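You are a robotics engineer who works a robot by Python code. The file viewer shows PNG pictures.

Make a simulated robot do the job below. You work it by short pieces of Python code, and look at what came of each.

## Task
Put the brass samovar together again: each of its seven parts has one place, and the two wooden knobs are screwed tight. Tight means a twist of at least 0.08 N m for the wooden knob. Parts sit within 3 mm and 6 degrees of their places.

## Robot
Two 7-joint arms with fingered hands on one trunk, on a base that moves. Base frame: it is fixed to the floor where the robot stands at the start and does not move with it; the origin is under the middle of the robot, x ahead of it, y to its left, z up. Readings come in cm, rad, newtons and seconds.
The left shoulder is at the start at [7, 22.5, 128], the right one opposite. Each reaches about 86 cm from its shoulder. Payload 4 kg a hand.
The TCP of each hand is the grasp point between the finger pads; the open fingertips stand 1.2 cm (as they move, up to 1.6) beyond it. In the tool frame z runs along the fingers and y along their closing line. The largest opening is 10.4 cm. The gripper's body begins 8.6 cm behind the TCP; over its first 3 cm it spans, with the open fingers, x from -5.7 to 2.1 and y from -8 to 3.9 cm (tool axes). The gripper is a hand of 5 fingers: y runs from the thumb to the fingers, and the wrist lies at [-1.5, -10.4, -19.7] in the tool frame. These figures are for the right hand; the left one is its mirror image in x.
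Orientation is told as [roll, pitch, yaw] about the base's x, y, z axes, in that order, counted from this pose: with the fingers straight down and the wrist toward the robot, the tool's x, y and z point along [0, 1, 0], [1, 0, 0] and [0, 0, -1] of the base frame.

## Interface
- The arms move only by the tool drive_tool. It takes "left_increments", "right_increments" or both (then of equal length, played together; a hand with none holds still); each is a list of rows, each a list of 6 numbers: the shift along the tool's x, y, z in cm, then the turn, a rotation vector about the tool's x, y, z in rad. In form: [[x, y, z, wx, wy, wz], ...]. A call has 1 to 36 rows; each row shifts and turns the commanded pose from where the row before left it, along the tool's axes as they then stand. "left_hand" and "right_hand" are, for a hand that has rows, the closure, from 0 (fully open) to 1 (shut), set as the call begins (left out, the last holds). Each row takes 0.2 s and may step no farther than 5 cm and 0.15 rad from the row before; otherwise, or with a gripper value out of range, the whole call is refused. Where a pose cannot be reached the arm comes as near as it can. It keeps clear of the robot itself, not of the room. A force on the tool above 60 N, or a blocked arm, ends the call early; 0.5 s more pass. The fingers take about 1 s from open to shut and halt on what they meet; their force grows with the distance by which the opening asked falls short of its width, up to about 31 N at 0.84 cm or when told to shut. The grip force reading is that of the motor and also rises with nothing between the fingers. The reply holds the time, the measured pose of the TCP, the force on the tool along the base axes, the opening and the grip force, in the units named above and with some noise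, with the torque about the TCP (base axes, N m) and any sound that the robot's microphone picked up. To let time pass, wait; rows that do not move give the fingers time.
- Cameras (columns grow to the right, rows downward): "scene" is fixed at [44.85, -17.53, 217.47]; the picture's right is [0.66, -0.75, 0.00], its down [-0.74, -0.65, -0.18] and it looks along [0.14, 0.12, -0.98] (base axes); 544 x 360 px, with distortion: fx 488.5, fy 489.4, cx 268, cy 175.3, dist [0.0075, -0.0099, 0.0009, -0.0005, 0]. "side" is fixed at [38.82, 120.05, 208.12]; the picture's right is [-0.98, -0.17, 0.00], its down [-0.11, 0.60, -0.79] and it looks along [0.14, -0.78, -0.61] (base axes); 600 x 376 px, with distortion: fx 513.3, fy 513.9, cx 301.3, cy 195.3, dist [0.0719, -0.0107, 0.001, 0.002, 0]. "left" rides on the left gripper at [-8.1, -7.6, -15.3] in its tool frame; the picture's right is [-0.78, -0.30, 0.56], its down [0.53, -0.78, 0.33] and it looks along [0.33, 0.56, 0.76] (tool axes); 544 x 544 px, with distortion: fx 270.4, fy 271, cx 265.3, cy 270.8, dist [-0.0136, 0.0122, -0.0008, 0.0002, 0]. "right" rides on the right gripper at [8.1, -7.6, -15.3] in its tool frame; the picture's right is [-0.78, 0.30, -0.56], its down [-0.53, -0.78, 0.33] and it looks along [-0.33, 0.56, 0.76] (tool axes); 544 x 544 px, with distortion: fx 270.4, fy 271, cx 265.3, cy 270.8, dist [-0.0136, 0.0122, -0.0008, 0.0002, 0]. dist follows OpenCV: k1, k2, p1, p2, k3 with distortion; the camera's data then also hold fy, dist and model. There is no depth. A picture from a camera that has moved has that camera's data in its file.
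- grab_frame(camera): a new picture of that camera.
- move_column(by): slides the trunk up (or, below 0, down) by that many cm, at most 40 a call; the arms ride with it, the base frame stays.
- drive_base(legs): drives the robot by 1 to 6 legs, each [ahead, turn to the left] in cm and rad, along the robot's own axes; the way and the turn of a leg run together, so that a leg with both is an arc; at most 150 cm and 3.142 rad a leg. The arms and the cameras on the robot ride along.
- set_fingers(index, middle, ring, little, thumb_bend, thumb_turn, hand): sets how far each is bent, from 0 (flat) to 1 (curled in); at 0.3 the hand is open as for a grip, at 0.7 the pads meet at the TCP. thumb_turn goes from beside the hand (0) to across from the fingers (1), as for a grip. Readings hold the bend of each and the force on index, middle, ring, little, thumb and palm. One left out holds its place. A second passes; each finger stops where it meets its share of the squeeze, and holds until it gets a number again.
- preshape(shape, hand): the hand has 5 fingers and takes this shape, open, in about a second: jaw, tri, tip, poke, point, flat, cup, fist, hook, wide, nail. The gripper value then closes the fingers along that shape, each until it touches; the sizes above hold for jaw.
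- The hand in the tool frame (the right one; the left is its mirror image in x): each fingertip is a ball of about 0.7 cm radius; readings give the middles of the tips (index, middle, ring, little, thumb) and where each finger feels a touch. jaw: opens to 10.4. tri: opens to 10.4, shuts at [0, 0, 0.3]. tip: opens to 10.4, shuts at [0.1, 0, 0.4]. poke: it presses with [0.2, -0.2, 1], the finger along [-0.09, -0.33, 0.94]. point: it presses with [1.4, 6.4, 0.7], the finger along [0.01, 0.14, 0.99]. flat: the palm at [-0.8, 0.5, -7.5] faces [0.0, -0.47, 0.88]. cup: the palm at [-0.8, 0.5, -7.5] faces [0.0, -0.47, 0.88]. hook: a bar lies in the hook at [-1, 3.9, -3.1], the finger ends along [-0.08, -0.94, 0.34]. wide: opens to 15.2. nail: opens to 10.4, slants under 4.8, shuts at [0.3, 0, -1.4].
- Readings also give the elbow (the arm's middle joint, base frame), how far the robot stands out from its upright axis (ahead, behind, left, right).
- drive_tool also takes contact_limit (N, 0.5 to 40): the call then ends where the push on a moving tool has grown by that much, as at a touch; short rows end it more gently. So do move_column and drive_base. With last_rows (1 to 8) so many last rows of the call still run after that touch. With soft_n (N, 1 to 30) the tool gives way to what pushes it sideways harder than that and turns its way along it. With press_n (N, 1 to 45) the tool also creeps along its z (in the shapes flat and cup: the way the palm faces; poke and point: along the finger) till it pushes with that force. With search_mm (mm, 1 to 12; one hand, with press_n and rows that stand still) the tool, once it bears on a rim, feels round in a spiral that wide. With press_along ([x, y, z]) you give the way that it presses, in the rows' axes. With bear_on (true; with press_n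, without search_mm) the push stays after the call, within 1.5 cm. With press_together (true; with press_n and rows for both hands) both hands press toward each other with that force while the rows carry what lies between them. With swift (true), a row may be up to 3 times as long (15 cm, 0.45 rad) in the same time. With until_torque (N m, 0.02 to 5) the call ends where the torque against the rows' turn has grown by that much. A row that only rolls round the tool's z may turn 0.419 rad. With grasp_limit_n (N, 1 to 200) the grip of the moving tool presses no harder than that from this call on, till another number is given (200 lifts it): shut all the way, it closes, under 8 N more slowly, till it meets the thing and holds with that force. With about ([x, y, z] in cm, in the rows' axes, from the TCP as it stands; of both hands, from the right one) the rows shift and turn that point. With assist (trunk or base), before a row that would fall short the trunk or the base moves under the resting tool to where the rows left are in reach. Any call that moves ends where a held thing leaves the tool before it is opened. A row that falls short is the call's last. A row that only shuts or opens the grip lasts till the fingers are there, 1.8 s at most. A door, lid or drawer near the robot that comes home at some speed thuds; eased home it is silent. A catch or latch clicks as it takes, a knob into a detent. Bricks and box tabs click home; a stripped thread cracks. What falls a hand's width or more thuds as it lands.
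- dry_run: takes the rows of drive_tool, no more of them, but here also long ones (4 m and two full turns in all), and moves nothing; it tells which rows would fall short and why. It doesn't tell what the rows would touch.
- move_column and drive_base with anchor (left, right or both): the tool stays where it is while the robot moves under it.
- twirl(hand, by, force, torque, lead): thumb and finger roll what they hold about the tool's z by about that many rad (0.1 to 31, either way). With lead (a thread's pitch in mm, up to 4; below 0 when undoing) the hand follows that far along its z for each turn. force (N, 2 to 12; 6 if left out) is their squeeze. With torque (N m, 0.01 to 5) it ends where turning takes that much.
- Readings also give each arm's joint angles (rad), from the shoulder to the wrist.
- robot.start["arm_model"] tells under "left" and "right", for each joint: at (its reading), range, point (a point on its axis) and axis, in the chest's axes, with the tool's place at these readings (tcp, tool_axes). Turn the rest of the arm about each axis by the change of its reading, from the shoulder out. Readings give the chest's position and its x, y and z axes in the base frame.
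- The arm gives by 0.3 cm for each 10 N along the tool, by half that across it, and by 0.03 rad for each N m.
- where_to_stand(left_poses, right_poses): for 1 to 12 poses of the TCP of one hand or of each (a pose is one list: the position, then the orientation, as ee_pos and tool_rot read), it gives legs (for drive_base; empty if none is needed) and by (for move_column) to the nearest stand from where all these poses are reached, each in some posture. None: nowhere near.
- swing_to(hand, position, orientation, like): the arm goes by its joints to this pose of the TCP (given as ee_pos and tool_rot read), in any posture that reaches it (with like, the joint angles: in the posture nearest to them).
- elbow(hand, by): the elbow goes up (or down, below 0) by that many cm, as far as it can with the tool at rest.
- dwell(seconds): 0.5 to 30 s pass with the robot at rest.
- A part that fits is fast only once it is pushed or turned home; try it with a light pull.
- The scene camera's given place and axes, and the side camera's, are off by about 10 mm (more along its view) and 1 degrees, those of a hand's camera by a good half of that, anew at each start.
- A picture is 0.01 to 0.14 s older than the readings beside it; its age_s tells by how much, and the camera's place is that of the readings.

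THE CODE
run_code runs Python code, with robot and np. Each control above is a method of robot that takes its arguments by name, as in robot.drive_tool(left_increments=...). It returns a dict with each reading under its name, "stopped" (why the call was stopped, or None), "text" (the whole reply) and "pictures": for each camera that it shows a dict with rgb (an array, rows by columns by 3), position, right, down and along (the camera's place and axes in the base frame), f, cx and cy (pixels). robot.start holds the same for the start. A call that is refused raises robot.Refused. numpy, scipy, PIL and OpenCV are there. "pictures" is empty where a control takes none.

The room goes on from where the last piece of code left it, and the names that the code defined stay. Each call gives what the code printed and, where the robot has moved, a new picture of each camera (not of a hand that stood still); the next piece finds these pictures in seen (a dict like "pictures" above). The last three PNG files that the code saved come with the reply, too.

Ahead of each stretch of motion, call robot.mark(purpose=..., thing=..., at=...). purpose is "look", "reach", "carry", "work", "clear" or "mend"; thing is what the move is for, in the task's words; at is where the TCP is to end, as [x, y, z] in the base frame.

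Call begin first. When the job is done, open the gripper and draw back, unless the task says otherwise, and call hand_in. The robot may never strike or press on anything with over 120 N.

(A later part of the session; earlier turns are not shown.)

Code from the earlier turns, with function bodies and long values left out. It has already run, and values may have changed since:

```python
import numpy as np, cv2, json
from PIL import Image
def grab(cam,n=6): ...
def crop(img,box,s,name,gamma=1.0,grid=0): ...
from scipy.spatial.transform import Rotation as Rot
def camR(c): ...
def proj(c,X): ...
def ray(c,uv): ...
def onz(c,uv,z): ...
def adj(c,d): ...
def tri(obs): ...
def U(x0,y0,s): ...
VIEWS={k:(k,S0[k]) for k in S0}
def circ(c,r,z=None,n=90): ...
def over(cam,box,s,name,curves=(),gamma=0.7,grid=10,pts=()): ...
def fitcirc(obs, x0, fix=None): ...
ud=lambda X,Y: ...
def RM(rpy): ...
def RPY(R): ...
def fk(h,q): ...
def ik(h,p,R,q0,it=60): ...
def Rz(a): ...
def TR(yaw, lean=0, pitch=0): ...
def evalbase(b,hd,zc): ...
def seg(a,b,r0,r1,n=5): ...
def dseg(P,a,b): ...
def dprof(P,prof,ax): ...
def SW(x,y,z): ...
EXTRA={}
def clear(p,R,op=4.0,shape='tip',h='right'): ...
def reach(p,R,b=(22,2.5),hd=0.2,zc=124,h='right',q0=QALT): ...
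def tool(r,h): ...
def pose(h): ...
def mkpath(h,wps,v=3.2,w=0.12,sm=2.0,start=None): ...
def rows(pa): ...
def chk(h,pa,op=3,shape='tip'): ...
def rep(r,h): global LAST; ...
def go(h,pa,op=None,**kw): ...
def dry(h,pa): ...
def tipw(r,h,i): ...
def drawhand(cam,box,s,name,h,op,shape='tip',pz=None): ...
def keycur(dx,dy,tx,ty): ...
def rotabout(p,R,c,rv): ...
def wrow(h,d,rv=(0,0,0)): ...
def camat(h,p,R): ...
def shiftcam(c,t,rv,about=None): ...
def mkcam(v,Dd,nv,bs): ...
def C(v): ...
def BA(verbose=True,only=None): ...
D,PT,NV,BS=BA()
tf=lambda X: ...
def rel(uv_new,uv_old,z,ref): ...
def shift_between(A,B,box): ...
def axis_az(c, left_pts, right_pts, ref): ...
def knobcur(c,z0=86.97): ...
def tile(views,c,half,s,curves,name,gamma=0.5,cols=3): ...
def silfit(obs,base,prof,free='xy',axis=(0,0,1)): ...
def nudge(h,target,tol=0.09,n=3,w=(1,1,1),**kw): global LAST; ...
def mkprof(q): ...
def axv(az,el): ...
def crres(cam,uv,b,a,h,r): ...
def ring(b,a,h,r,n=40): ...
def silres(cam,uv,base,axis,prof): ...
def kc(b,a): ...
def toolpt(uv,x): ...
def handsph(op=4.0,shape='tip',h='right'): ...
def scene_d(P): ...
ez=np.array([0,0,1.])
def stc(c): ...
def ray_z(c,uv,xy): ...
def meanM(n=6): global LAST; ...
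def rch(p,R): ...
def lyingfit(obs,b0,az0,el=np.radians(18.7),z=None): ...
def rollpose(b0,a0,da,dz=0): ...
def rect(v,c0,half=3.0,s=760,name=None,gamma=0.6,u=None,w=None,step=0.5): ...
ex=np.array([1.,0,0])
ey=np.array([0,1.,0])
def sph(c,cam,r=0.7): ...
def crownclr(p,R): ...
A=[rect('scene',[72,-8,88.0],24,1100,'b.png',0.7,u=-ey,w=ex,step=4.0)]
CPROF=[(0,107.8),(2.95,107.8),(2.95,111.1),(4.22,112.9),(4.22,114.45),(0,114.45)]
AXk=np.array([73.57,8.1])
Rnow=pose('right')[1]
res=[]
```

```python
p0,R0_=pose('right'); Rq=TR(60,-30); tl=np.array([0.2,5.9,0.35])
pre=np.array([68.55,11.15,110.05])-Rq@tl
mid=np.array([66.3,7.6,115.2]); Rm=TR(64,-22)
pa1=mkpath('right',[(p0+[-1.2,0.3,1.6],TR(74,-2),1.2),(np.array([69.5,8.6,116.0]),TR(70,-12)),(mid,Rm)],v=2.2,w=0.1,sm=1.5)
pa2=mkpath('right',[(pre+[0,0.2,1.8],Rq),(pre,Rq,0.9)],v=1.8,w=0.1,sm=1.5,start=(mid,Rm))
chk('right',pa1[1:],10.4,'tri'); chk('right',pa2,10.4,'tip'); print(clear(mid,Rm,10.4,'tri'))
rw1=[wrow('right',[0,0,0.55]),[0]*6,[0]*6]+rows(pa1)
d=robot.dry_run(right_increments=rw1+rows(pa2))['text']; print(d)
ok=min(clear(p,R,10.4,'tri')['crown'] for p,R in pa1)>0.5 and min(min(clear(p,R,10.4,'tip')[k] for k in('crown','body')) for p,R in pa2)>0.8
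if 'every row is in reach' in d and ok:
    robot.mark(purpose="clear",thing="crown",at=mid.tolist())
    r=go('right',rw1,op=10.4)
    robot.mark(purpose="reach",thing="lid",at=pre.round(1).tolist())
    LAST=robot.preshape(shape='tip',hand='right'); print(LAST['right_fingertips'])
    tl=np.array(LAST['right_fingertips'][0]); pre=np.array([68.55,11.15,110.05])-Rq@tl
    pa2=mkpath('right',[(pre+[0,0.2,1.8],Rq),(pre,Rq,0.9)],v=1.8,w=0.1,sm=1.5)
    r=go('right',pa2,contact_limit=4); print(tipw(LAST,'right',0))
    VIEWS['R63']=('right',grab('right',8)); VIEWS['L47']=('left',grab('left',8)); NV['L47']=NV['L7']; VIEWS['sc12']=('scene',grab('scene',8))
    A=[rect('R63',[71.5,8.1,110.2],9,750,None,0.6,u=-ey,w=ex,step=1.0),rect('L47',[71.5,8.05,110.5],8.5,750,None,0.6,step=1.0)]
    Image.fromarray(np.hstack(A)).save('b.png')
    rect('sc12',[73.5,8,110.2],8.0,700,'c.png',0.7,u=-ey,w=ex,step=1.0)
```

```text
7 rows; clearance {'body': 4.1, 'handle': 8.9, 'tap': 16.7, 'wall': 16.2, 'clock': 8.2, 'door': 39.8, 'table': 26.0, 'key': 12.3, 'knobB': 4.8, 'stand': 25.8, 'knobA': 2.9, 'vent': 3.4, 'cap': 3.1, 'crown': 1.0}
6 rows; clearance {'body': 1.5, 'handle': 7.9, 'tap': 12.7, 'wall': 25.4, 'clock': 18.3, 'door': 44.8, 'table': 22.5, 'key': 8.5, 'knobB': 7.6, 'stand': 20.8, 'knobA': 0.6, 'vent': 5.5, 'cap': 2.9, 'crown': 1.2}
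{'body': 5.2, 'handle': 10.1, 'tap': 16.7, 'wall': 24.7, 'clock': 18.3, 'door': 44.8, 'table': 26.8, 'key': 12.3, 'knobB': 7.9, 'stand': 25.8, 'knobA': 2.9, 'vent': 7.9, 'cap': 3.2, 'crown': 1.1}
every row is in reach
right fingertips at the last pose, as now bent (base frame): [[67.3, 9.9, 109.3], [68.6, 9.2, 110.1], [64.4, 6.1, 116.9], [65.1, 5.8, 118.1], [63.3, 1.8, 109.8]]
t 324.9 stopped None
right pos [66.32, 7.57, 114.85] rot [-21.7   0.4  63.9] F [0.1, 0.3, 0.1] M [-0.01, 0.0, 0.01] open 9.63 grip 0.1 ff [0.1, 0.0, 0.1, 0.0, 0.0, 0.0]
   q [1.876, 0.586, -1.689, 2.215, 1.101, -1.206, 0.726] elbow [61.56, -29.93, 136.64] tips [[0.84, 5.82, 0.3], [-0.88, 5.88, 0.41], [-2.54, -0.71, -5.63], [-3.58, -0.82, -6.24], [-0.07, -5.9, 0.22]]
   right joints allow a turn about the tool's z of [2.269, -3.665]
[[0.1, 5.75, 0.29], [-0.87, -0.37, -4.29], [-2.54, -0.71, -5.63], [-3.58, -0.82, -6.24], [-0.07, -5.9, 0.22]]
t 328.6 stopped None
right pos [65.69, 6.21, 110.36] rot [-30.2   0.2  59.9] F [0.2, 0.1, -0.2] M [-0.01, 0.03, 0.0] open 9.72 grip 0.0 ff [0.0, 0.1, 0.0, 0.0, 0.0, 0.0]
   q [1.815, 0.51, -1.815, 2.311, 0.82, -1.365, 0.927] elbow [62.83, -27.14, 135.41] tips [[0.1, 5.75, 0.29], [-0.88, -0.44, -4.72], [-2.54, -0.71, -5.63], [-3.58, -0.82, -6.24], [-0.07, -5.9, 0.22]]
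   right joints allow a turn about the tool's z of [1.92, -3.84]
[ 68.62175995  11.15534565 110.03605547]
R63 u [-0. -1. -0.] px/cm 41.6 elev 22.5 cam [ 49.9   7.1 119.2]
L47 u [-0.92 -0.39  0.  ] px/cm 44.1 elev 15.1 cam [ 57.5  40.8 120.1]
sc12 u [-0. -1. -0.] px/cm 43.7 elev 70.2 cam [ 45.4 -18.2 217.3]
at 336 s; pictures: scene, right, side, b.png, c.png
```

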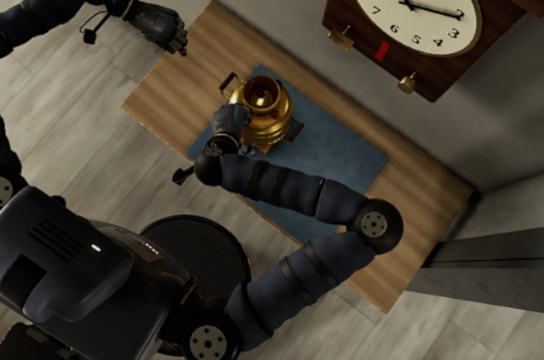

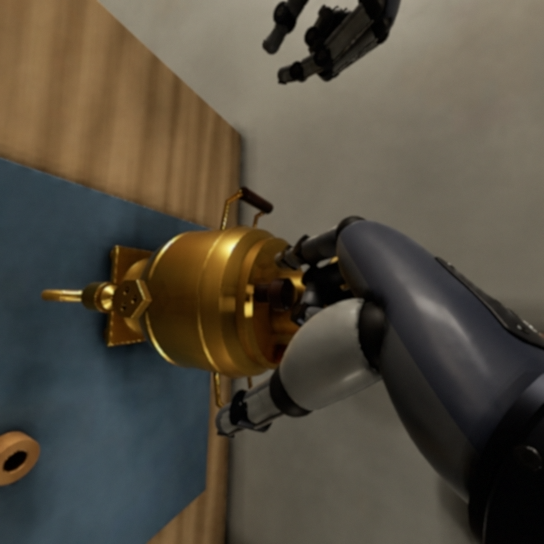

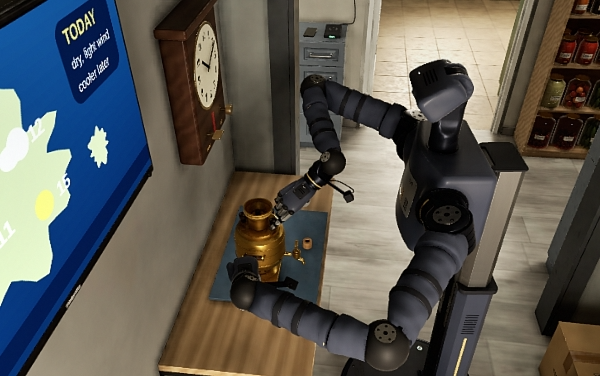

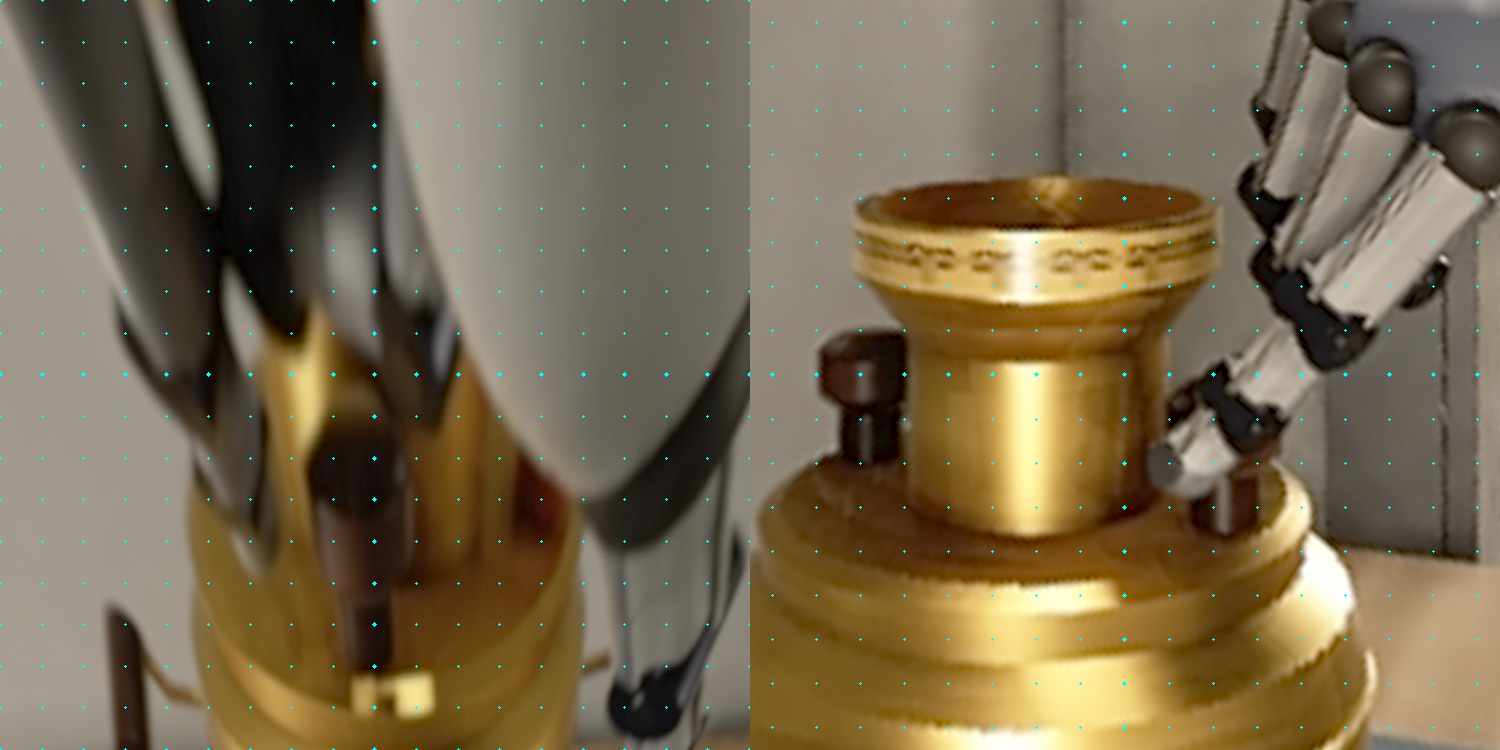

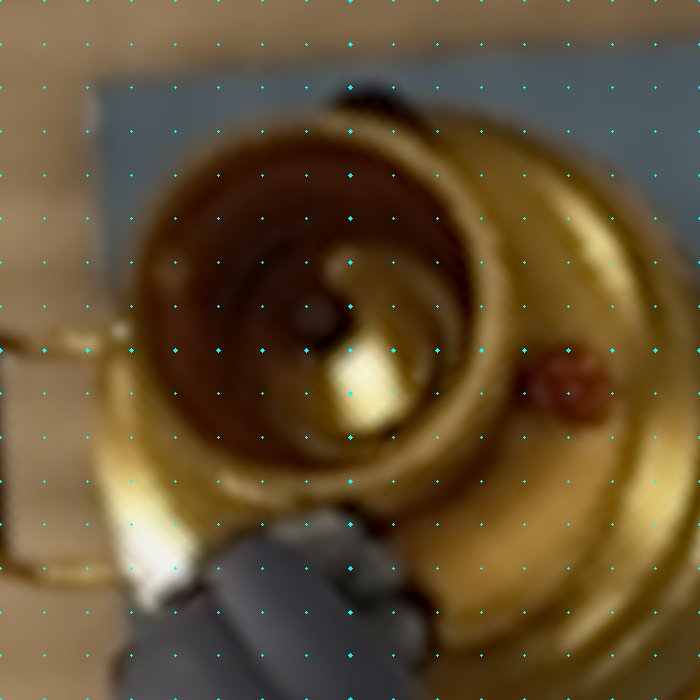

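```python
robot.mark(purpose="work",thing="lid",at=[65.7,4.75,110.4])
r=go('right',[wrow('right',[0,-0.3,0])]*2+[wrow('right',[0,-0.18,0])]*5,contact_limit=8); print(tipw(LAST,'right',0))
VIEWS['R64']=('right',grab('right',8)); VIEWS['L48']=('left',grab('left',8)); NV['L48']=NV['L7']; VIEWS['sc13']=('scene',grab('scene',8))
A=[rect(v,[68.8,8.0,106.5],8,750,None,0.6,u=-ey,w=ez,step=1.0) for v in ('R63','R64')]
Image.fromarray(np.hstack(A)).save('b.png')
A=[rect(v,[73.5,8,109.2],8.0,700,None,0.7,u=-ey,w=ex,step=1.0) for v in ('sc12','sc13')]
Image.fromarray(np.hstack(A)).save('c.png')
```

```text
t 338.8 stopped None
right pos [65.67, 4.83, 110.25] rot [-30.1   0.2  60.3] F [-0.9, 0.8, -0.2] M [-0.03, 0.03, 0.06] open 9.91 grip 0.1 ff [1.1, 0.0, 0.0, 0.0, 0.0, 0.1]
   q [1.815, 0.562, -1.822, 2.346, 0.81, -1.353, 0.909] elbow [62.27, -28.45, 135.13] tips [[-0.06, 6.08, 0.1], [-0.88, -0.44, -4.72], [-2.54, -0.71, -5.63], [-3.58, -0.82, -6.24], [-0.07, -5.9, 0.22]]
   right_touch [[-0.12, 5.7, -0.02], None, None, None, None]
   right joints allow a turn about the tool's z of [1.92, -4.014]
[ 68.77320503  10.05911176 110.16932297]
R63 u [-0. -1. -0.] px/cm 46.8 elev 33.7 cam [ 49.9   7.1 119.2]
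R64 u [-0. -1. -0.] px/cm 46.8 elev 33.6 cam [ 49.8   5.4 119.3]
sc12 u [-0. -1. -0.] px/cm 43.7 elev 70.4 cam [ 45.4 -18.2 217.3]
sc13 u [-0. -1. -0.] px/cm 43.7 elev 70.4 cam [ 45.4 -18.2 217.3]
at 339 s; pictures: scene, right, side, b.png, c.png
```

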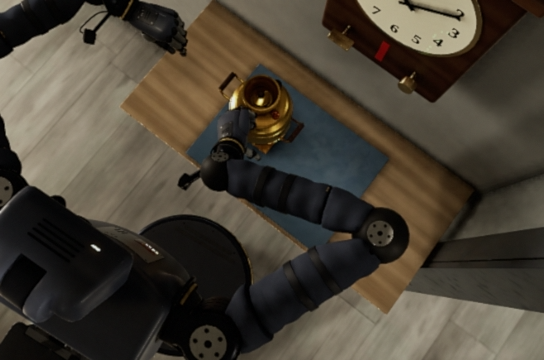

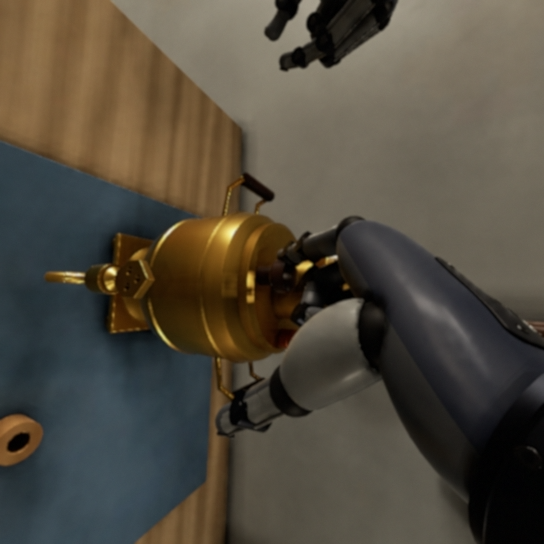

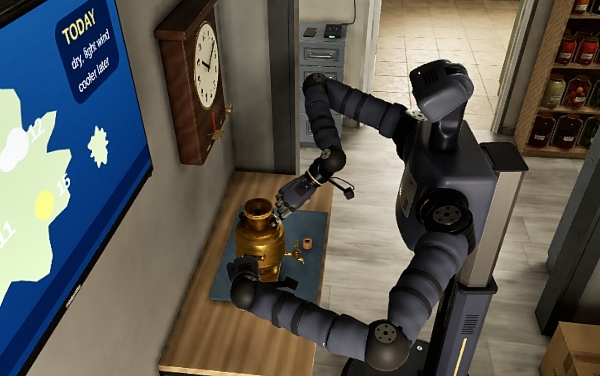

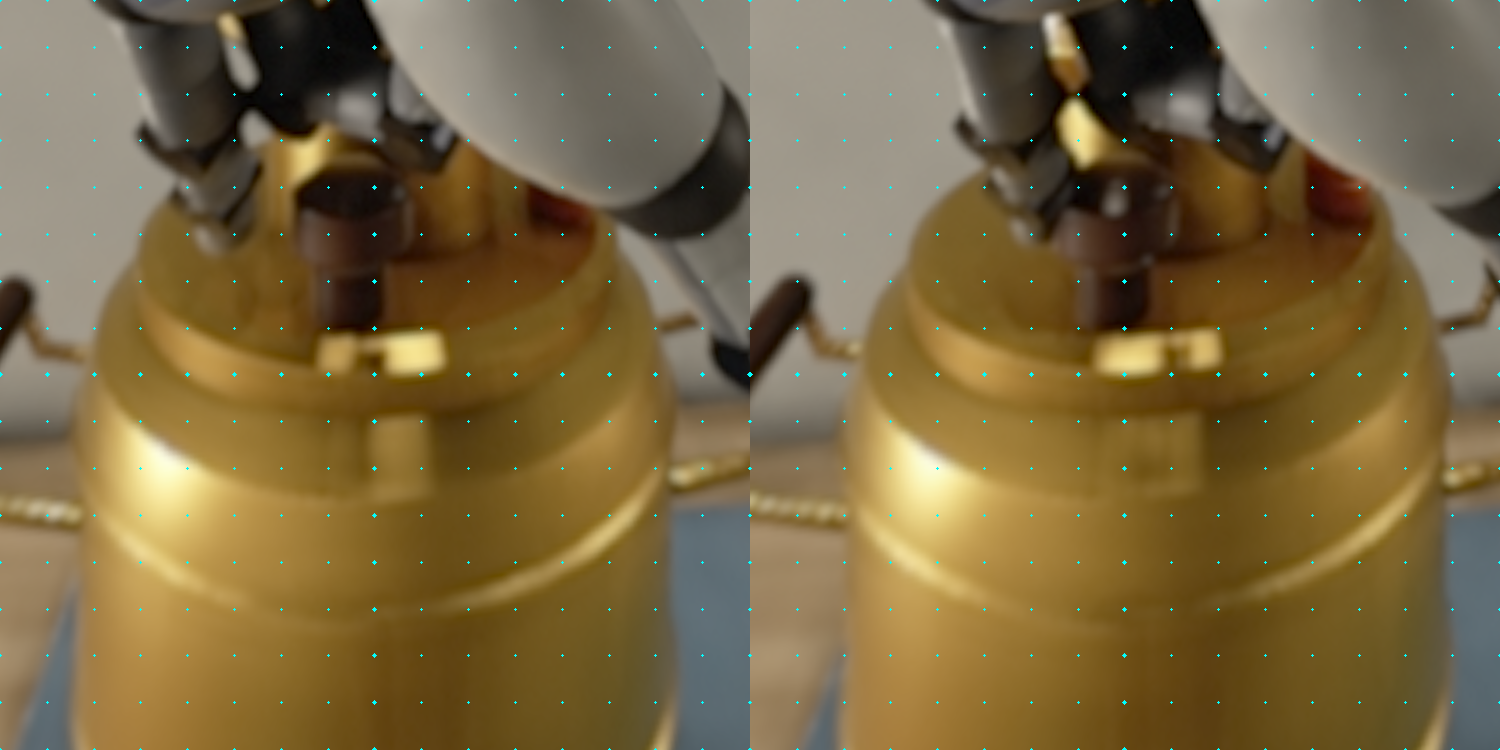

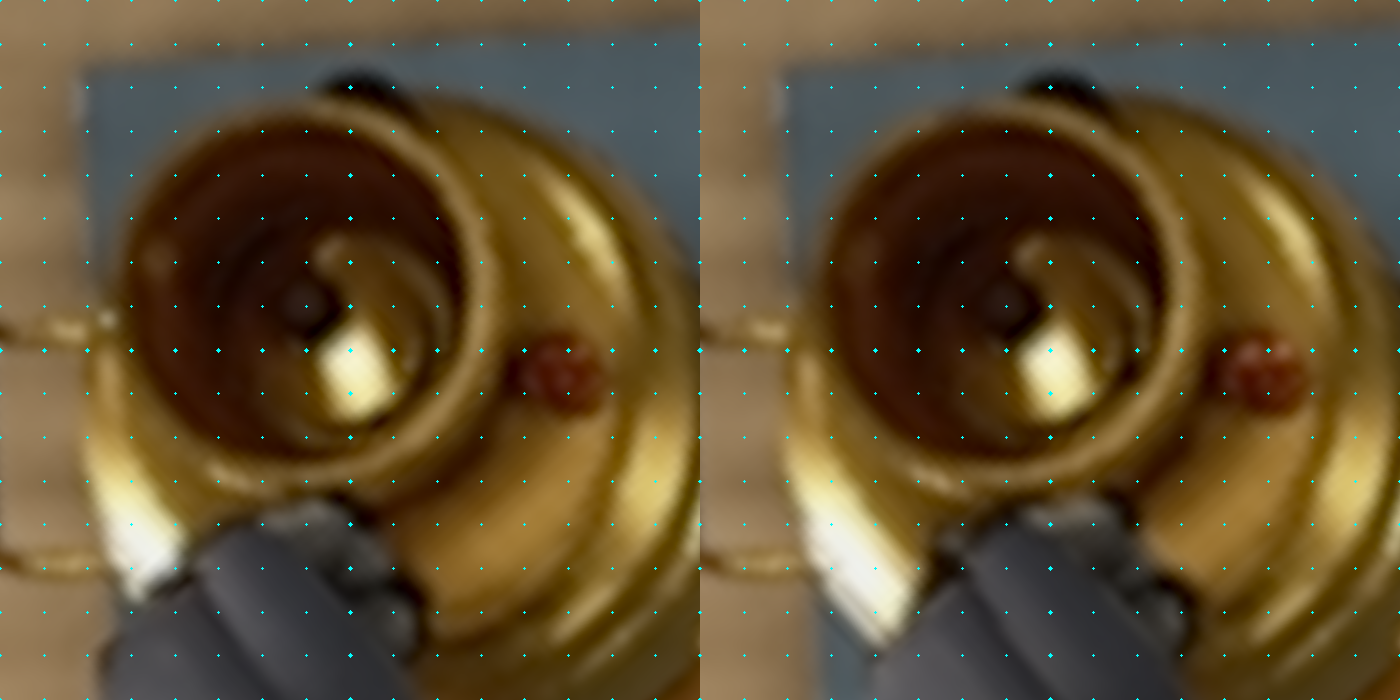

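```python
r=go('right',[wrow('right',[-0.01,-0.18,0])]*5,contact_limit=6); print(tipw(LAST,'right',0))
VIEWS['R65']=('right',grab('right',8)); VIEWS['sc14']=('scene',grab('scene',8))
A=[rect(v,[68.8,8.0,106.5],8,750,None,0.6,u=-ey,w=ez,step=1.0) for v in ('R64','R65')]
Image.fromarray(np.hstack(A)).save('b.png')
A=[rect(v,[73.5,8,109.2],8.0,700,None,0.7,u=-ey,w=ex,step=1.0) for v in ('sc12','sc14')]
Image.fromarray(np.hstack(A)).save('c.png')
```

```text
t 340.3 stopped None
right pos [65.62, 3.79, 110.3] rot [-30.1   0.2  60.3] F [-1.6, 2.9, 0.5] M [0.02, -0.01, 0.12] open 9.85 grip 0.1 ff [2.2, 0.0, 0.0, 0.1, 0.0, 0.0]
   q [1.817, 0.6, -1.826, 2.372, 0.805, -1.347, 0.899] elbow [62.1, -30.21, 134.92] tips [[0.01, 5.81, 0.22], [-0.88, -0.44, -4.72], [-2.54, -0.71, -5.63], [-3.58, -0.82, -6.24], [-0.07, -5.9, 0.22]]
   right_touch [[-0.18, 5.67, 0.33], None, None, None, None]
   right joints allow a turn about the tool's z of [1.745, -4.014]
[ 68.58880479   8.78430146 110.08147994]
R64 u [-0. -1. -0.] px/cm 46.8 elev 33.6 cam [ 49.8   5.4 119.3]
R65 u [-0. -1. -0.] px/cm 46.8 elev 33.3 cam [ 49.8   4.5 119.2]
sc12 u [-0. -1. -0.] px/cm 43.7 elev 70.4 cam [ 45.4 -18.2 217.3]
sc14 u [-0. -1. -0.] px/cm 43.7 elev 70.4 cam [ 45.4 -18.2 217.3]
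at 340 s; pictures: scene, right, side, b.png, c.png
```

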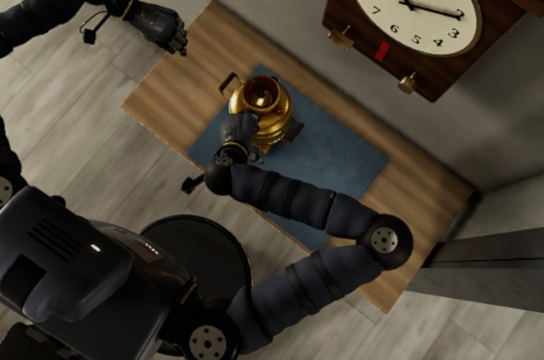

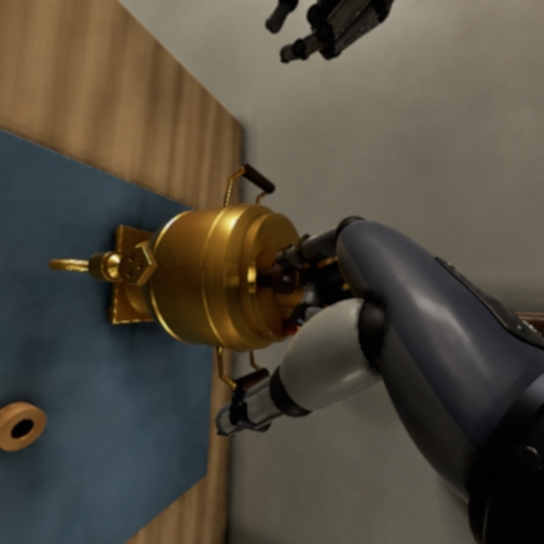

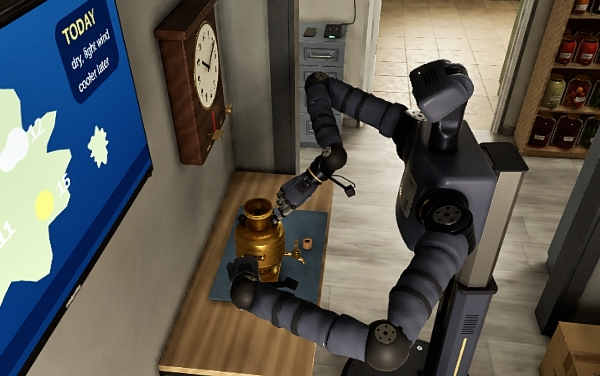

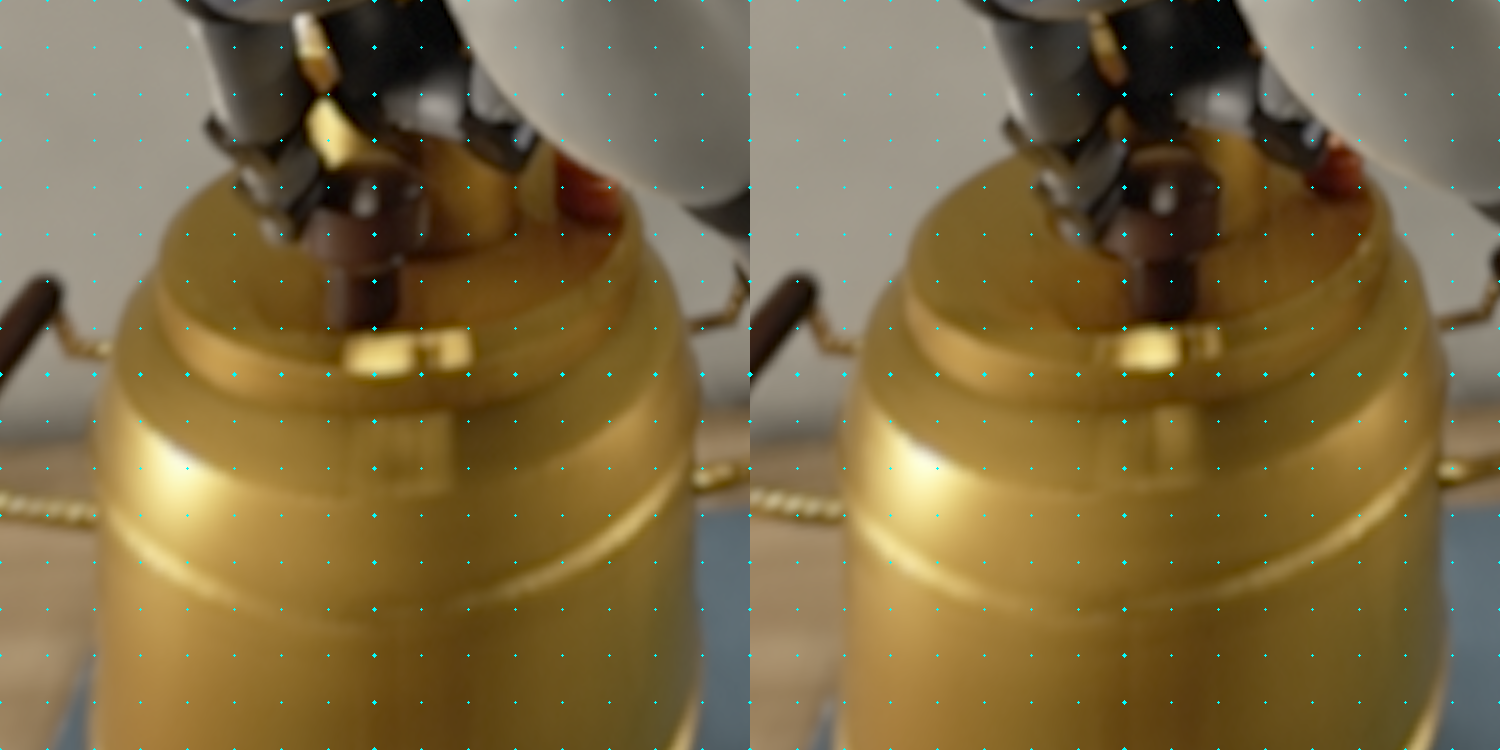

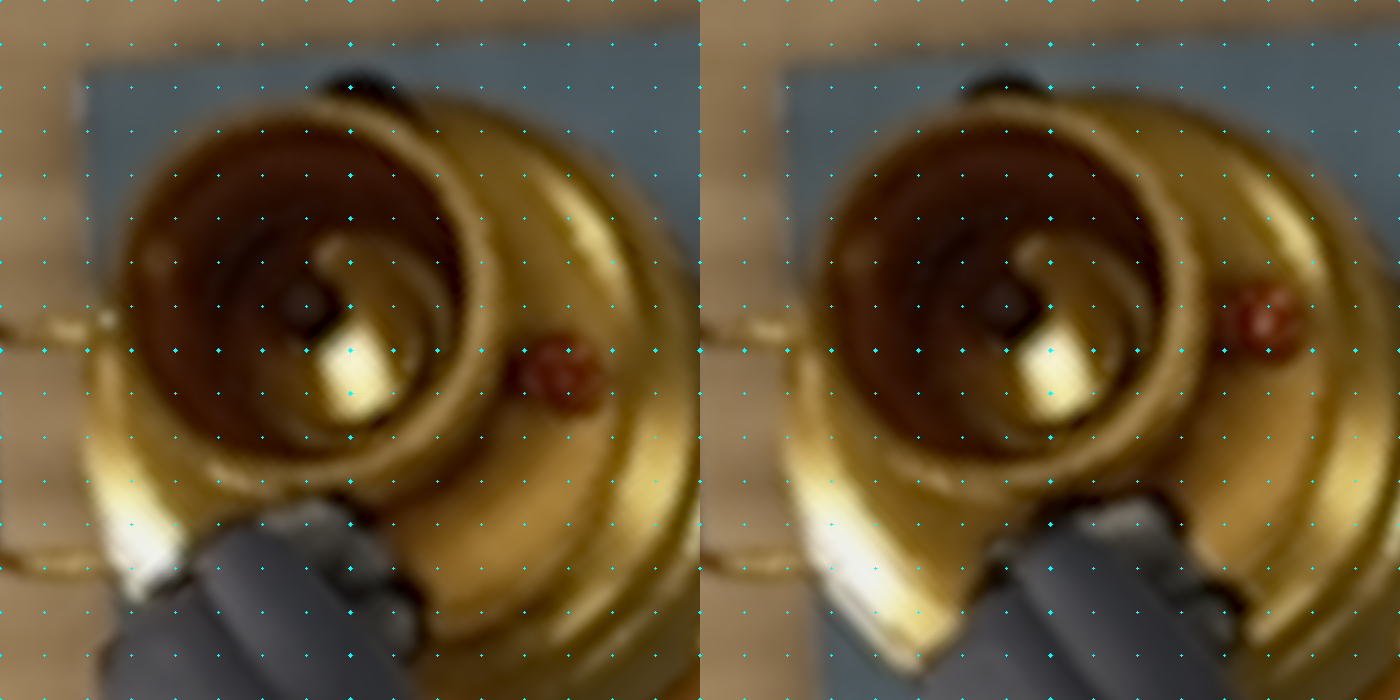

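```python
EXTRA['knobA']=lambda P: np.maximum(np.hypot(P[:,0]-68.82,P[:,1]-7.3)-1.28,P[:,2]-110.9)
p0,R0_=pose('right'); Rq=TR(60,-30)
paR=mkpath('right',[(p0+[-0.3,1.0,0.3],Rq,0.7),(p0+[-2.6,0.8,2.4],Rq,1.6),(np.array([61.5,-3.0,116.5]),TR(60,-22)),(np.array([60.0,-19.0,115.0]),TR(62,0))],v=3.2,w=0.1,sm=1.5)
n=len(paR)-1
pl,Rl=pose('left'); s=np.linspace(0,1,n+1); s=s*s*(3-2*s)
paL=[(pl+np.array([-5.0,5.0,3.0])*t,Rl) for t in s]
print([ (clear(p,R,10.4,'tip')['knobA'],clear(p,R,10.4,'tip')['crown']) for p,R in paR]); chk('right',paR[2:],10.4,'tip')
d=robot.dry_run(right_increments=rows(paR),left_increments=rows(paL))['text']; print(d)
if 'every row is in reach' in d and min(clear(p,R,10.4,'tip')['crown'] for p,R in paR)>0.8:
    robot.mark(purpose="clear",thing="samovar",at=[60.0,-19.0,115.0])
    r=rep(robot.drive_tool(right_increments=rows(paR),left_increments=rows(paL),left_hand=0.0,right_hand=0.0),['right','left'])
    VIEWS['R66']=('right',grab('right',8)); VIEWS['L49']=('left',grab('left',8)); NV['L49']=NV['L7']; VIEWS['sc15']=('scene',grab('scene',10)); VIEWS['sd15']=('side',grab('side',10))
    A=[rect('L49',[71.5,8.0,102.0],15,760,None,0.6,step=100),rect('sd15',[70.5,6.0,100.0],17,760,None,0.6,step=100)]
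    Image.fromarray(np.hstack(A)).save('b.png')
    A=[rect('scene',[72,-3,90.0],25,760,None,0.7,u=-ey,w=ex,step=5.0),rect('sc15',[72,-3,90.0],25,760,None,0.7,u=-ey,w=ex,step=5.0)]
    Image.fromarray(np.hstack(A)).save('c.png')
```

```text
[(-0.3, 1.2), (-0.1, 1.3), (0.4, 1.6), (0.8, 1.9), (1.2, 2.3), (1.7, 2.8), (3.0, 3.9), (4.4, 5.7), (7.0, 7.9), (9.8, 10.3), (12.8, 13.0), (15.8, 15.8), (18.6, 18.3), (19.6, 19.3)]
11 rows; clearance {'body': 1.6, 'handle': 9.2, 'tap': 12.8, 'wall': 26.3, 'clock': 20.0, 'door': 17.8, 'table': 22.6, 'key': 9.2, 'knobB': 8.1, 'stand': 20.6, 'knobA': 0.4, 'vent': 5.1, 'cap': 2.5, 'crown': 1.6}
right hand would fall short: row 7, 8, 9, 10 (row 7: joint 4 at its end (1 is at the shoulder); short by 2.8 cm and 0.052 rad; another posture of the arm reaches the last pose; with assist the robot looks for a place from which the rows are in reach)
left fingertips at the last pose, as now bent (base frame): [[65.1, 34.7, 111.3], [64.7, 38.4, 115.4], [66.1, 39.6, 116.1], [67.1, 40.3, 116.7], [64.1, 37.6, 110.3]]
right fingertips at the last pose, as now bent (base frame): [[62.6, -13.9, 114.8], [60.5, -19.8, 119.7], [61.8, -20.8, 120.6], [62.7, -21.4, 121.2], [57.1, -24.2, 114.8]]
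at 340 s; pictures: scene, side
```

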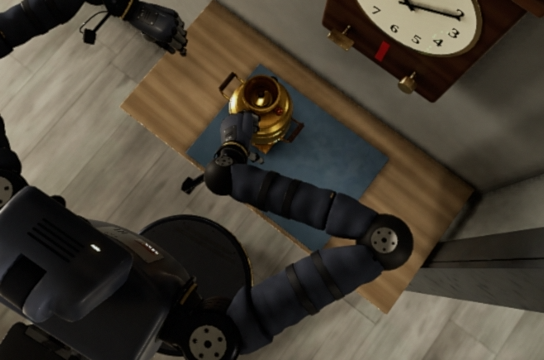

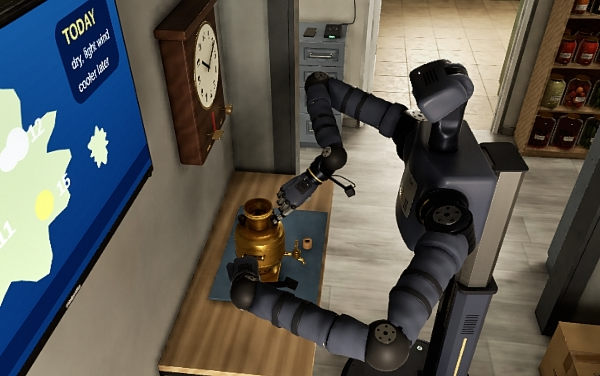

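```python
paR=mkpath('right',[(p0+[-0.3,1.0,0.3],Rq,0.7),(p0+[-1.8,0.8,2.8],TR(62,-26),1.6),(np.array([63.3,0.0,117.5]),TR(70,-13)),(np.array([64.0,-19.0,117.0]),TR(78,0))],v=3.2,w=0.1,sm=1.5)
n=len(paR)-1; s=np.linspace(0,1,n+1); s=s*s*(3-2*s)
paL=[(pl+np.array([-5.0,5.0,3.0])*t,Rl) for t in s]
print([ (clear(p,R,10.4,'tip')['knobA'],clear(p,R,10.4,'tip')['crown']) for p,R in paR]); chk('right',paR[2:],10.4,'tip')
d=robot.dry_run(right_increments=rows(paR),left_increments=rows(paL))['text']; print(d)
if 'every row is in reach' in d and min(clear(p,R,10.4,'tip')['crown'] for p,R in paR)>0.8:
    robot.mark(purpose="clear",thing="samovar",at=[64.0,-19.0,117.0])
    r=rep(robot.drive_tool(right_increments=rows(paR),left_increments=rows(paL),left_hand=0.0,right_hand=0.0),['right','left'])
    VIEWS['R66']=('right',grab('right',8)); VIEWS['L49']=('left',grab('left',8)); NV['L49']=NV['L7']; VIEWS['sc15']=('scene',grab('scene',10)); VIEWS['sd15']=('side',grab('side',10))
    A=[rect('L49',[71.5,8.0,102.0],15,760,None,0.6,step=100),rect('R66',[70.5,6.0,102.0],15,760,None,0.6,step=100)]
    Image.fromarray(np.hstack(A)).save('b.png')
    A=[rect('scene',[72,-3,90.0],25,760,None,0.7,u=-ey,w=ex,step=5.0),rect('sc15',[72,-3,90.0],25,760,None,0.7,u=-ey,w=ex,step=5.0)]
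    Image.fromarray(np.hstack(A)).save('c.png')
```

```text
[(-0.3, 1.2), (-0.1, 1.3), (0.4, 1.6), (0.8, 1.7), (1.0, 1.8), (2.3, 2.2), (3.8, 2.9), (5.1, 4.1), (5.4, 5.4), (6.3, 7.1), (9.0, 9.4), (11.9, 11.9), (14.8, 14.5), (17.5, 17.0), (18.6, 18.0)]
12 rows; clearance {'body': 1.6, 'handle': 9.2, 'tap': 12.9, 'wall': 26.3, 'clock': 16.8, 'door': 13.8, 'table': 22.6, 'key': 9.2, 'knobB': 8.0, 'stand': 20.6, 'knobA': 0.4, 'vent': 5.0, 'cap': 2.5, 'crown': 1.6}
every row is in reach
left fingertips at the last pose, as now bent (base frame): [[65.0, 34.7, 111.3], [64.7, 38.4, 115.4], [66.1, 39.5, 116.1], [67.1, 40.3, 116.7], [64.1, 37.6, 110.3]]
right fingertips at the last pose, as now bent (base frame): [[65.1, -13.3, 116.8], [64.7, -19.6, 121.7], [66.2, -20.2, 122.6], [67.3, -20.5, 123.2], [62.7, -24.8, 116.8]]
t 343.5 stopped None
right pos [64.06, -19.13, 117.08] rot [-0.2 -0.1 77.8] F [-0.4, -0.6, 0.4] M [-0.04, -0.01, 0.01] open 9.64 grip 0.0 ff [0.1, 0.0, 0.0, 0.1, 0.1, 0.0]
   q [1.831, 1.529, -1.555, 2.135, 2.058, -1.237, -0.553] elbow [41.45, -50.33, 129.54] tips [[-0.05, 5.65, 0.31], [-0.88, -0.44, -4.72], [-2.54, -0.71, -5.63], [-3.58, -0.82, -6.24], [-0.07, -5.9, 0.22]]
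left pos [64.6, 36.23, 111.2] rot [  0.  -19.9 -70. ] F [0.1, 0.4, -0.3] M [-0.01, 0.02, -0.02] open 10.35 grip 0.0 ff [0.0, 0.0, 0.0, 0.0, 0.1, 0.0]
   q [1.265, 1.203, -1.257, 1.653, 2.358, -1.115, -1.192] elbow [29.77, 57.38, 125.19] tips [[-0.08, 5.84, 0.2], [0.77, -0.31, -4.65], [2.48, -0.66, -5.53], [3.73, -0.84, -6.19], [0.0, -5.94, 0.2]]
   left joints allow a turn about the tool's z of [2.269, -3.665]
   right joints allow a turn about the tool's z of [1.396, -2.793]
L49 u [-0.89 -0.45  0.  ] px/cm 25.3 elev 26.6 cam [ 52.4  45.9 123.2]
R66 u [ 0.89 -0.46  0.  ] px/cm 25.3 elev 41.0 cam [ 54.8 -24.5 131.8]
scene u [-0. -1. -0.] px/cm 15.2 elev 76.4 cam [ 45.4 -18.2 217.3]
sc15 u [-0. -1. -0.] px/cm 15.2 elev 76.4 cam [ 45.4 -18.2 217.3]
at 355 s; pictures: scene, right, left, side, b.png, c.png
```

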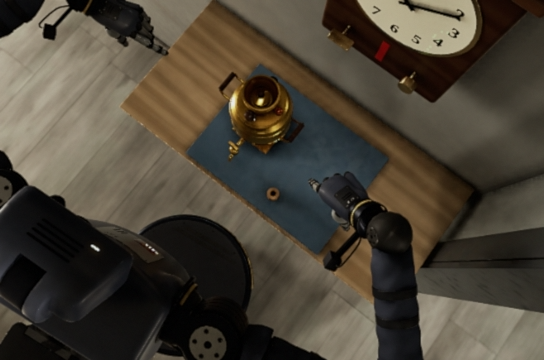

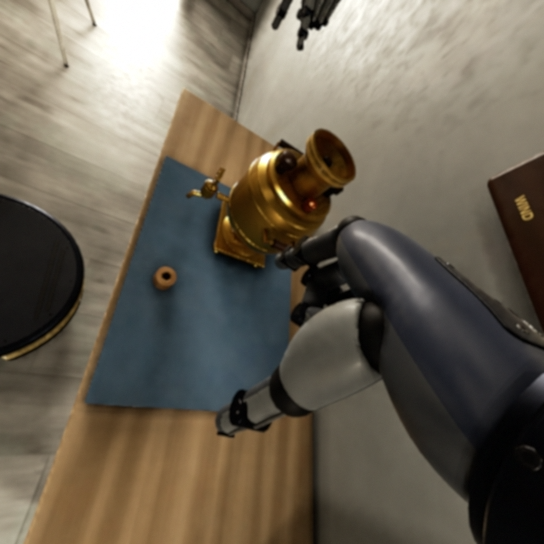

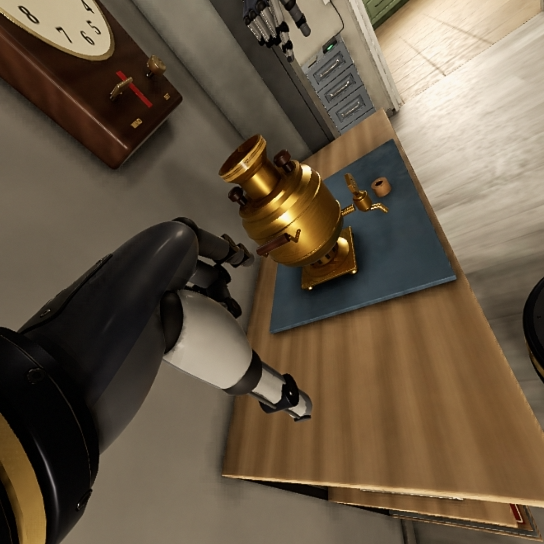

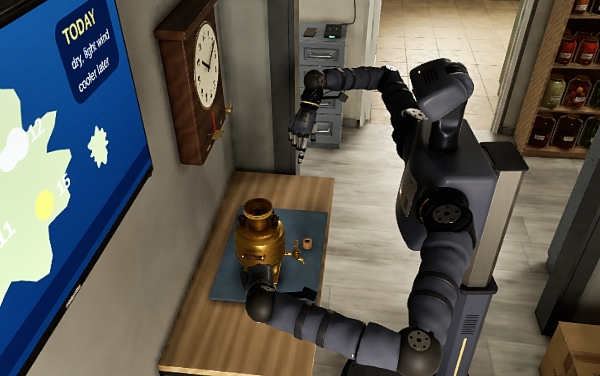

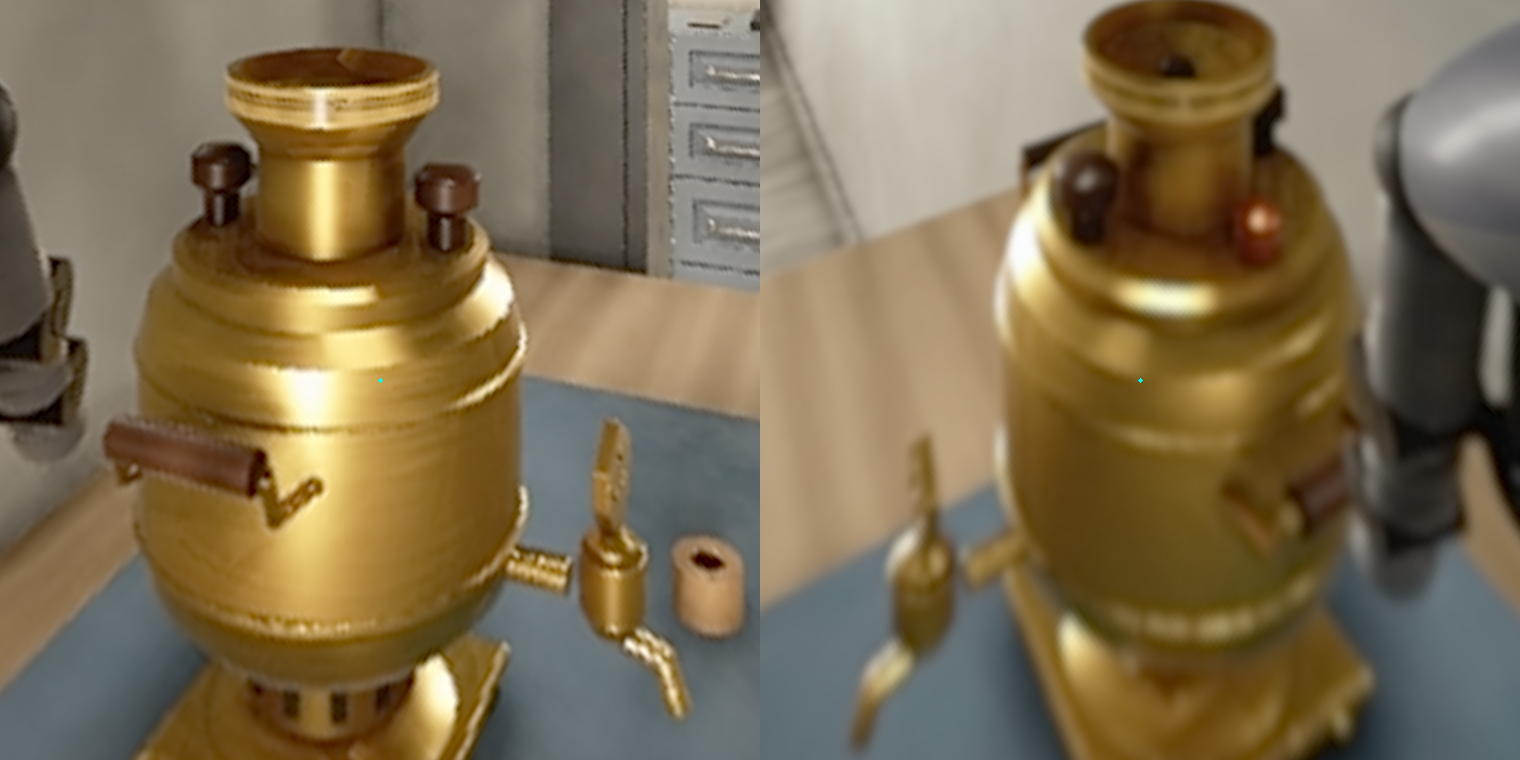

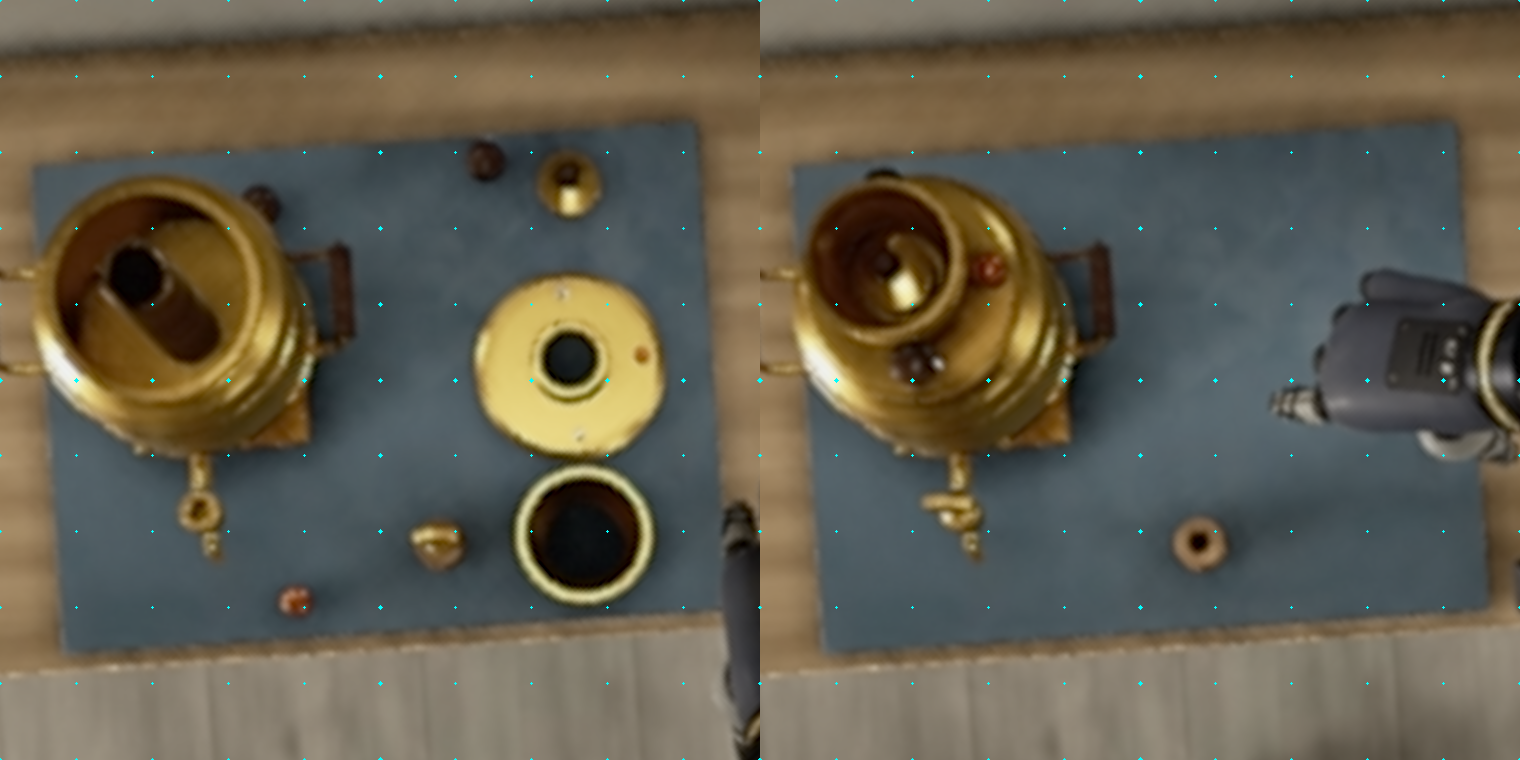

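```python
A=[rect(v,[62.3,7.3,100.3],4.5,500,None,0.6,u=-ey,w=ex,step=1.0) for v in ('R40','R52','R45')]
B=[rect('sc15',[62.3,7.3,100.3],4.5,500,None,0.7,u=-ey,w=ex,step=1.0),rect('R42',[62.3,7.3,98.5],4.5,500,None,0.6,step=1.0),rect('L48',[62.3,7.3,98.5],4.5,500,None,0.6,step=1.0)]
Image.fromarray(np.vstack([np.hstack(A),np.hstack(B)])).save('b.png')
A=[rect('sc15',[73.5,8,109.6],8.0,750,None,0.7,u=-ey,w=ex,step=1.0),rect('L49',[73.55,8.05,109.5],8.5,750,None,0.6,step=1.0)]
Image.fromarray(np.hstack(A)).save('c.png')
```

```text
R40 u [-0. -1. -0.] px/cm 55.4 elev 76.7 cam [ 60.5   1.8 124.9]
R52 u [-0. -1. -0.] px/cm 55.4 elev 81.8 cam [ 64.1   3.5 129.3]
R45 u [-0. -1. -0.] px/cm 55.4 elev 81.1 cam [ 65.5   9.9 126.5]
sc15 u [-0. -1. -0.] px/cm 55.4 elev 75.3 cam [ 45.4 -18.2 217.3]
R42 u [-0.39 -0.92  0.  ] px/cm 55.4 elev 22.7 cam [ 52.   11.6 103.2]
L48 u [-0.99 -0.14  0.  ] px/cm 55.4 elev 32.6 cam [ 57.5  40.8 120.1]
sc15 u [-0. -1. -0.] px/cm 46.8 elev 70.3 cam [ 45.4 -18.2 217.3]
L49 u [-0.87 -0.49  0.  ] px/cm 44.1 elev 17.6 cam [ 52.4  45.9 123.2]
at 355 s; pictures: b.png, c.png
```

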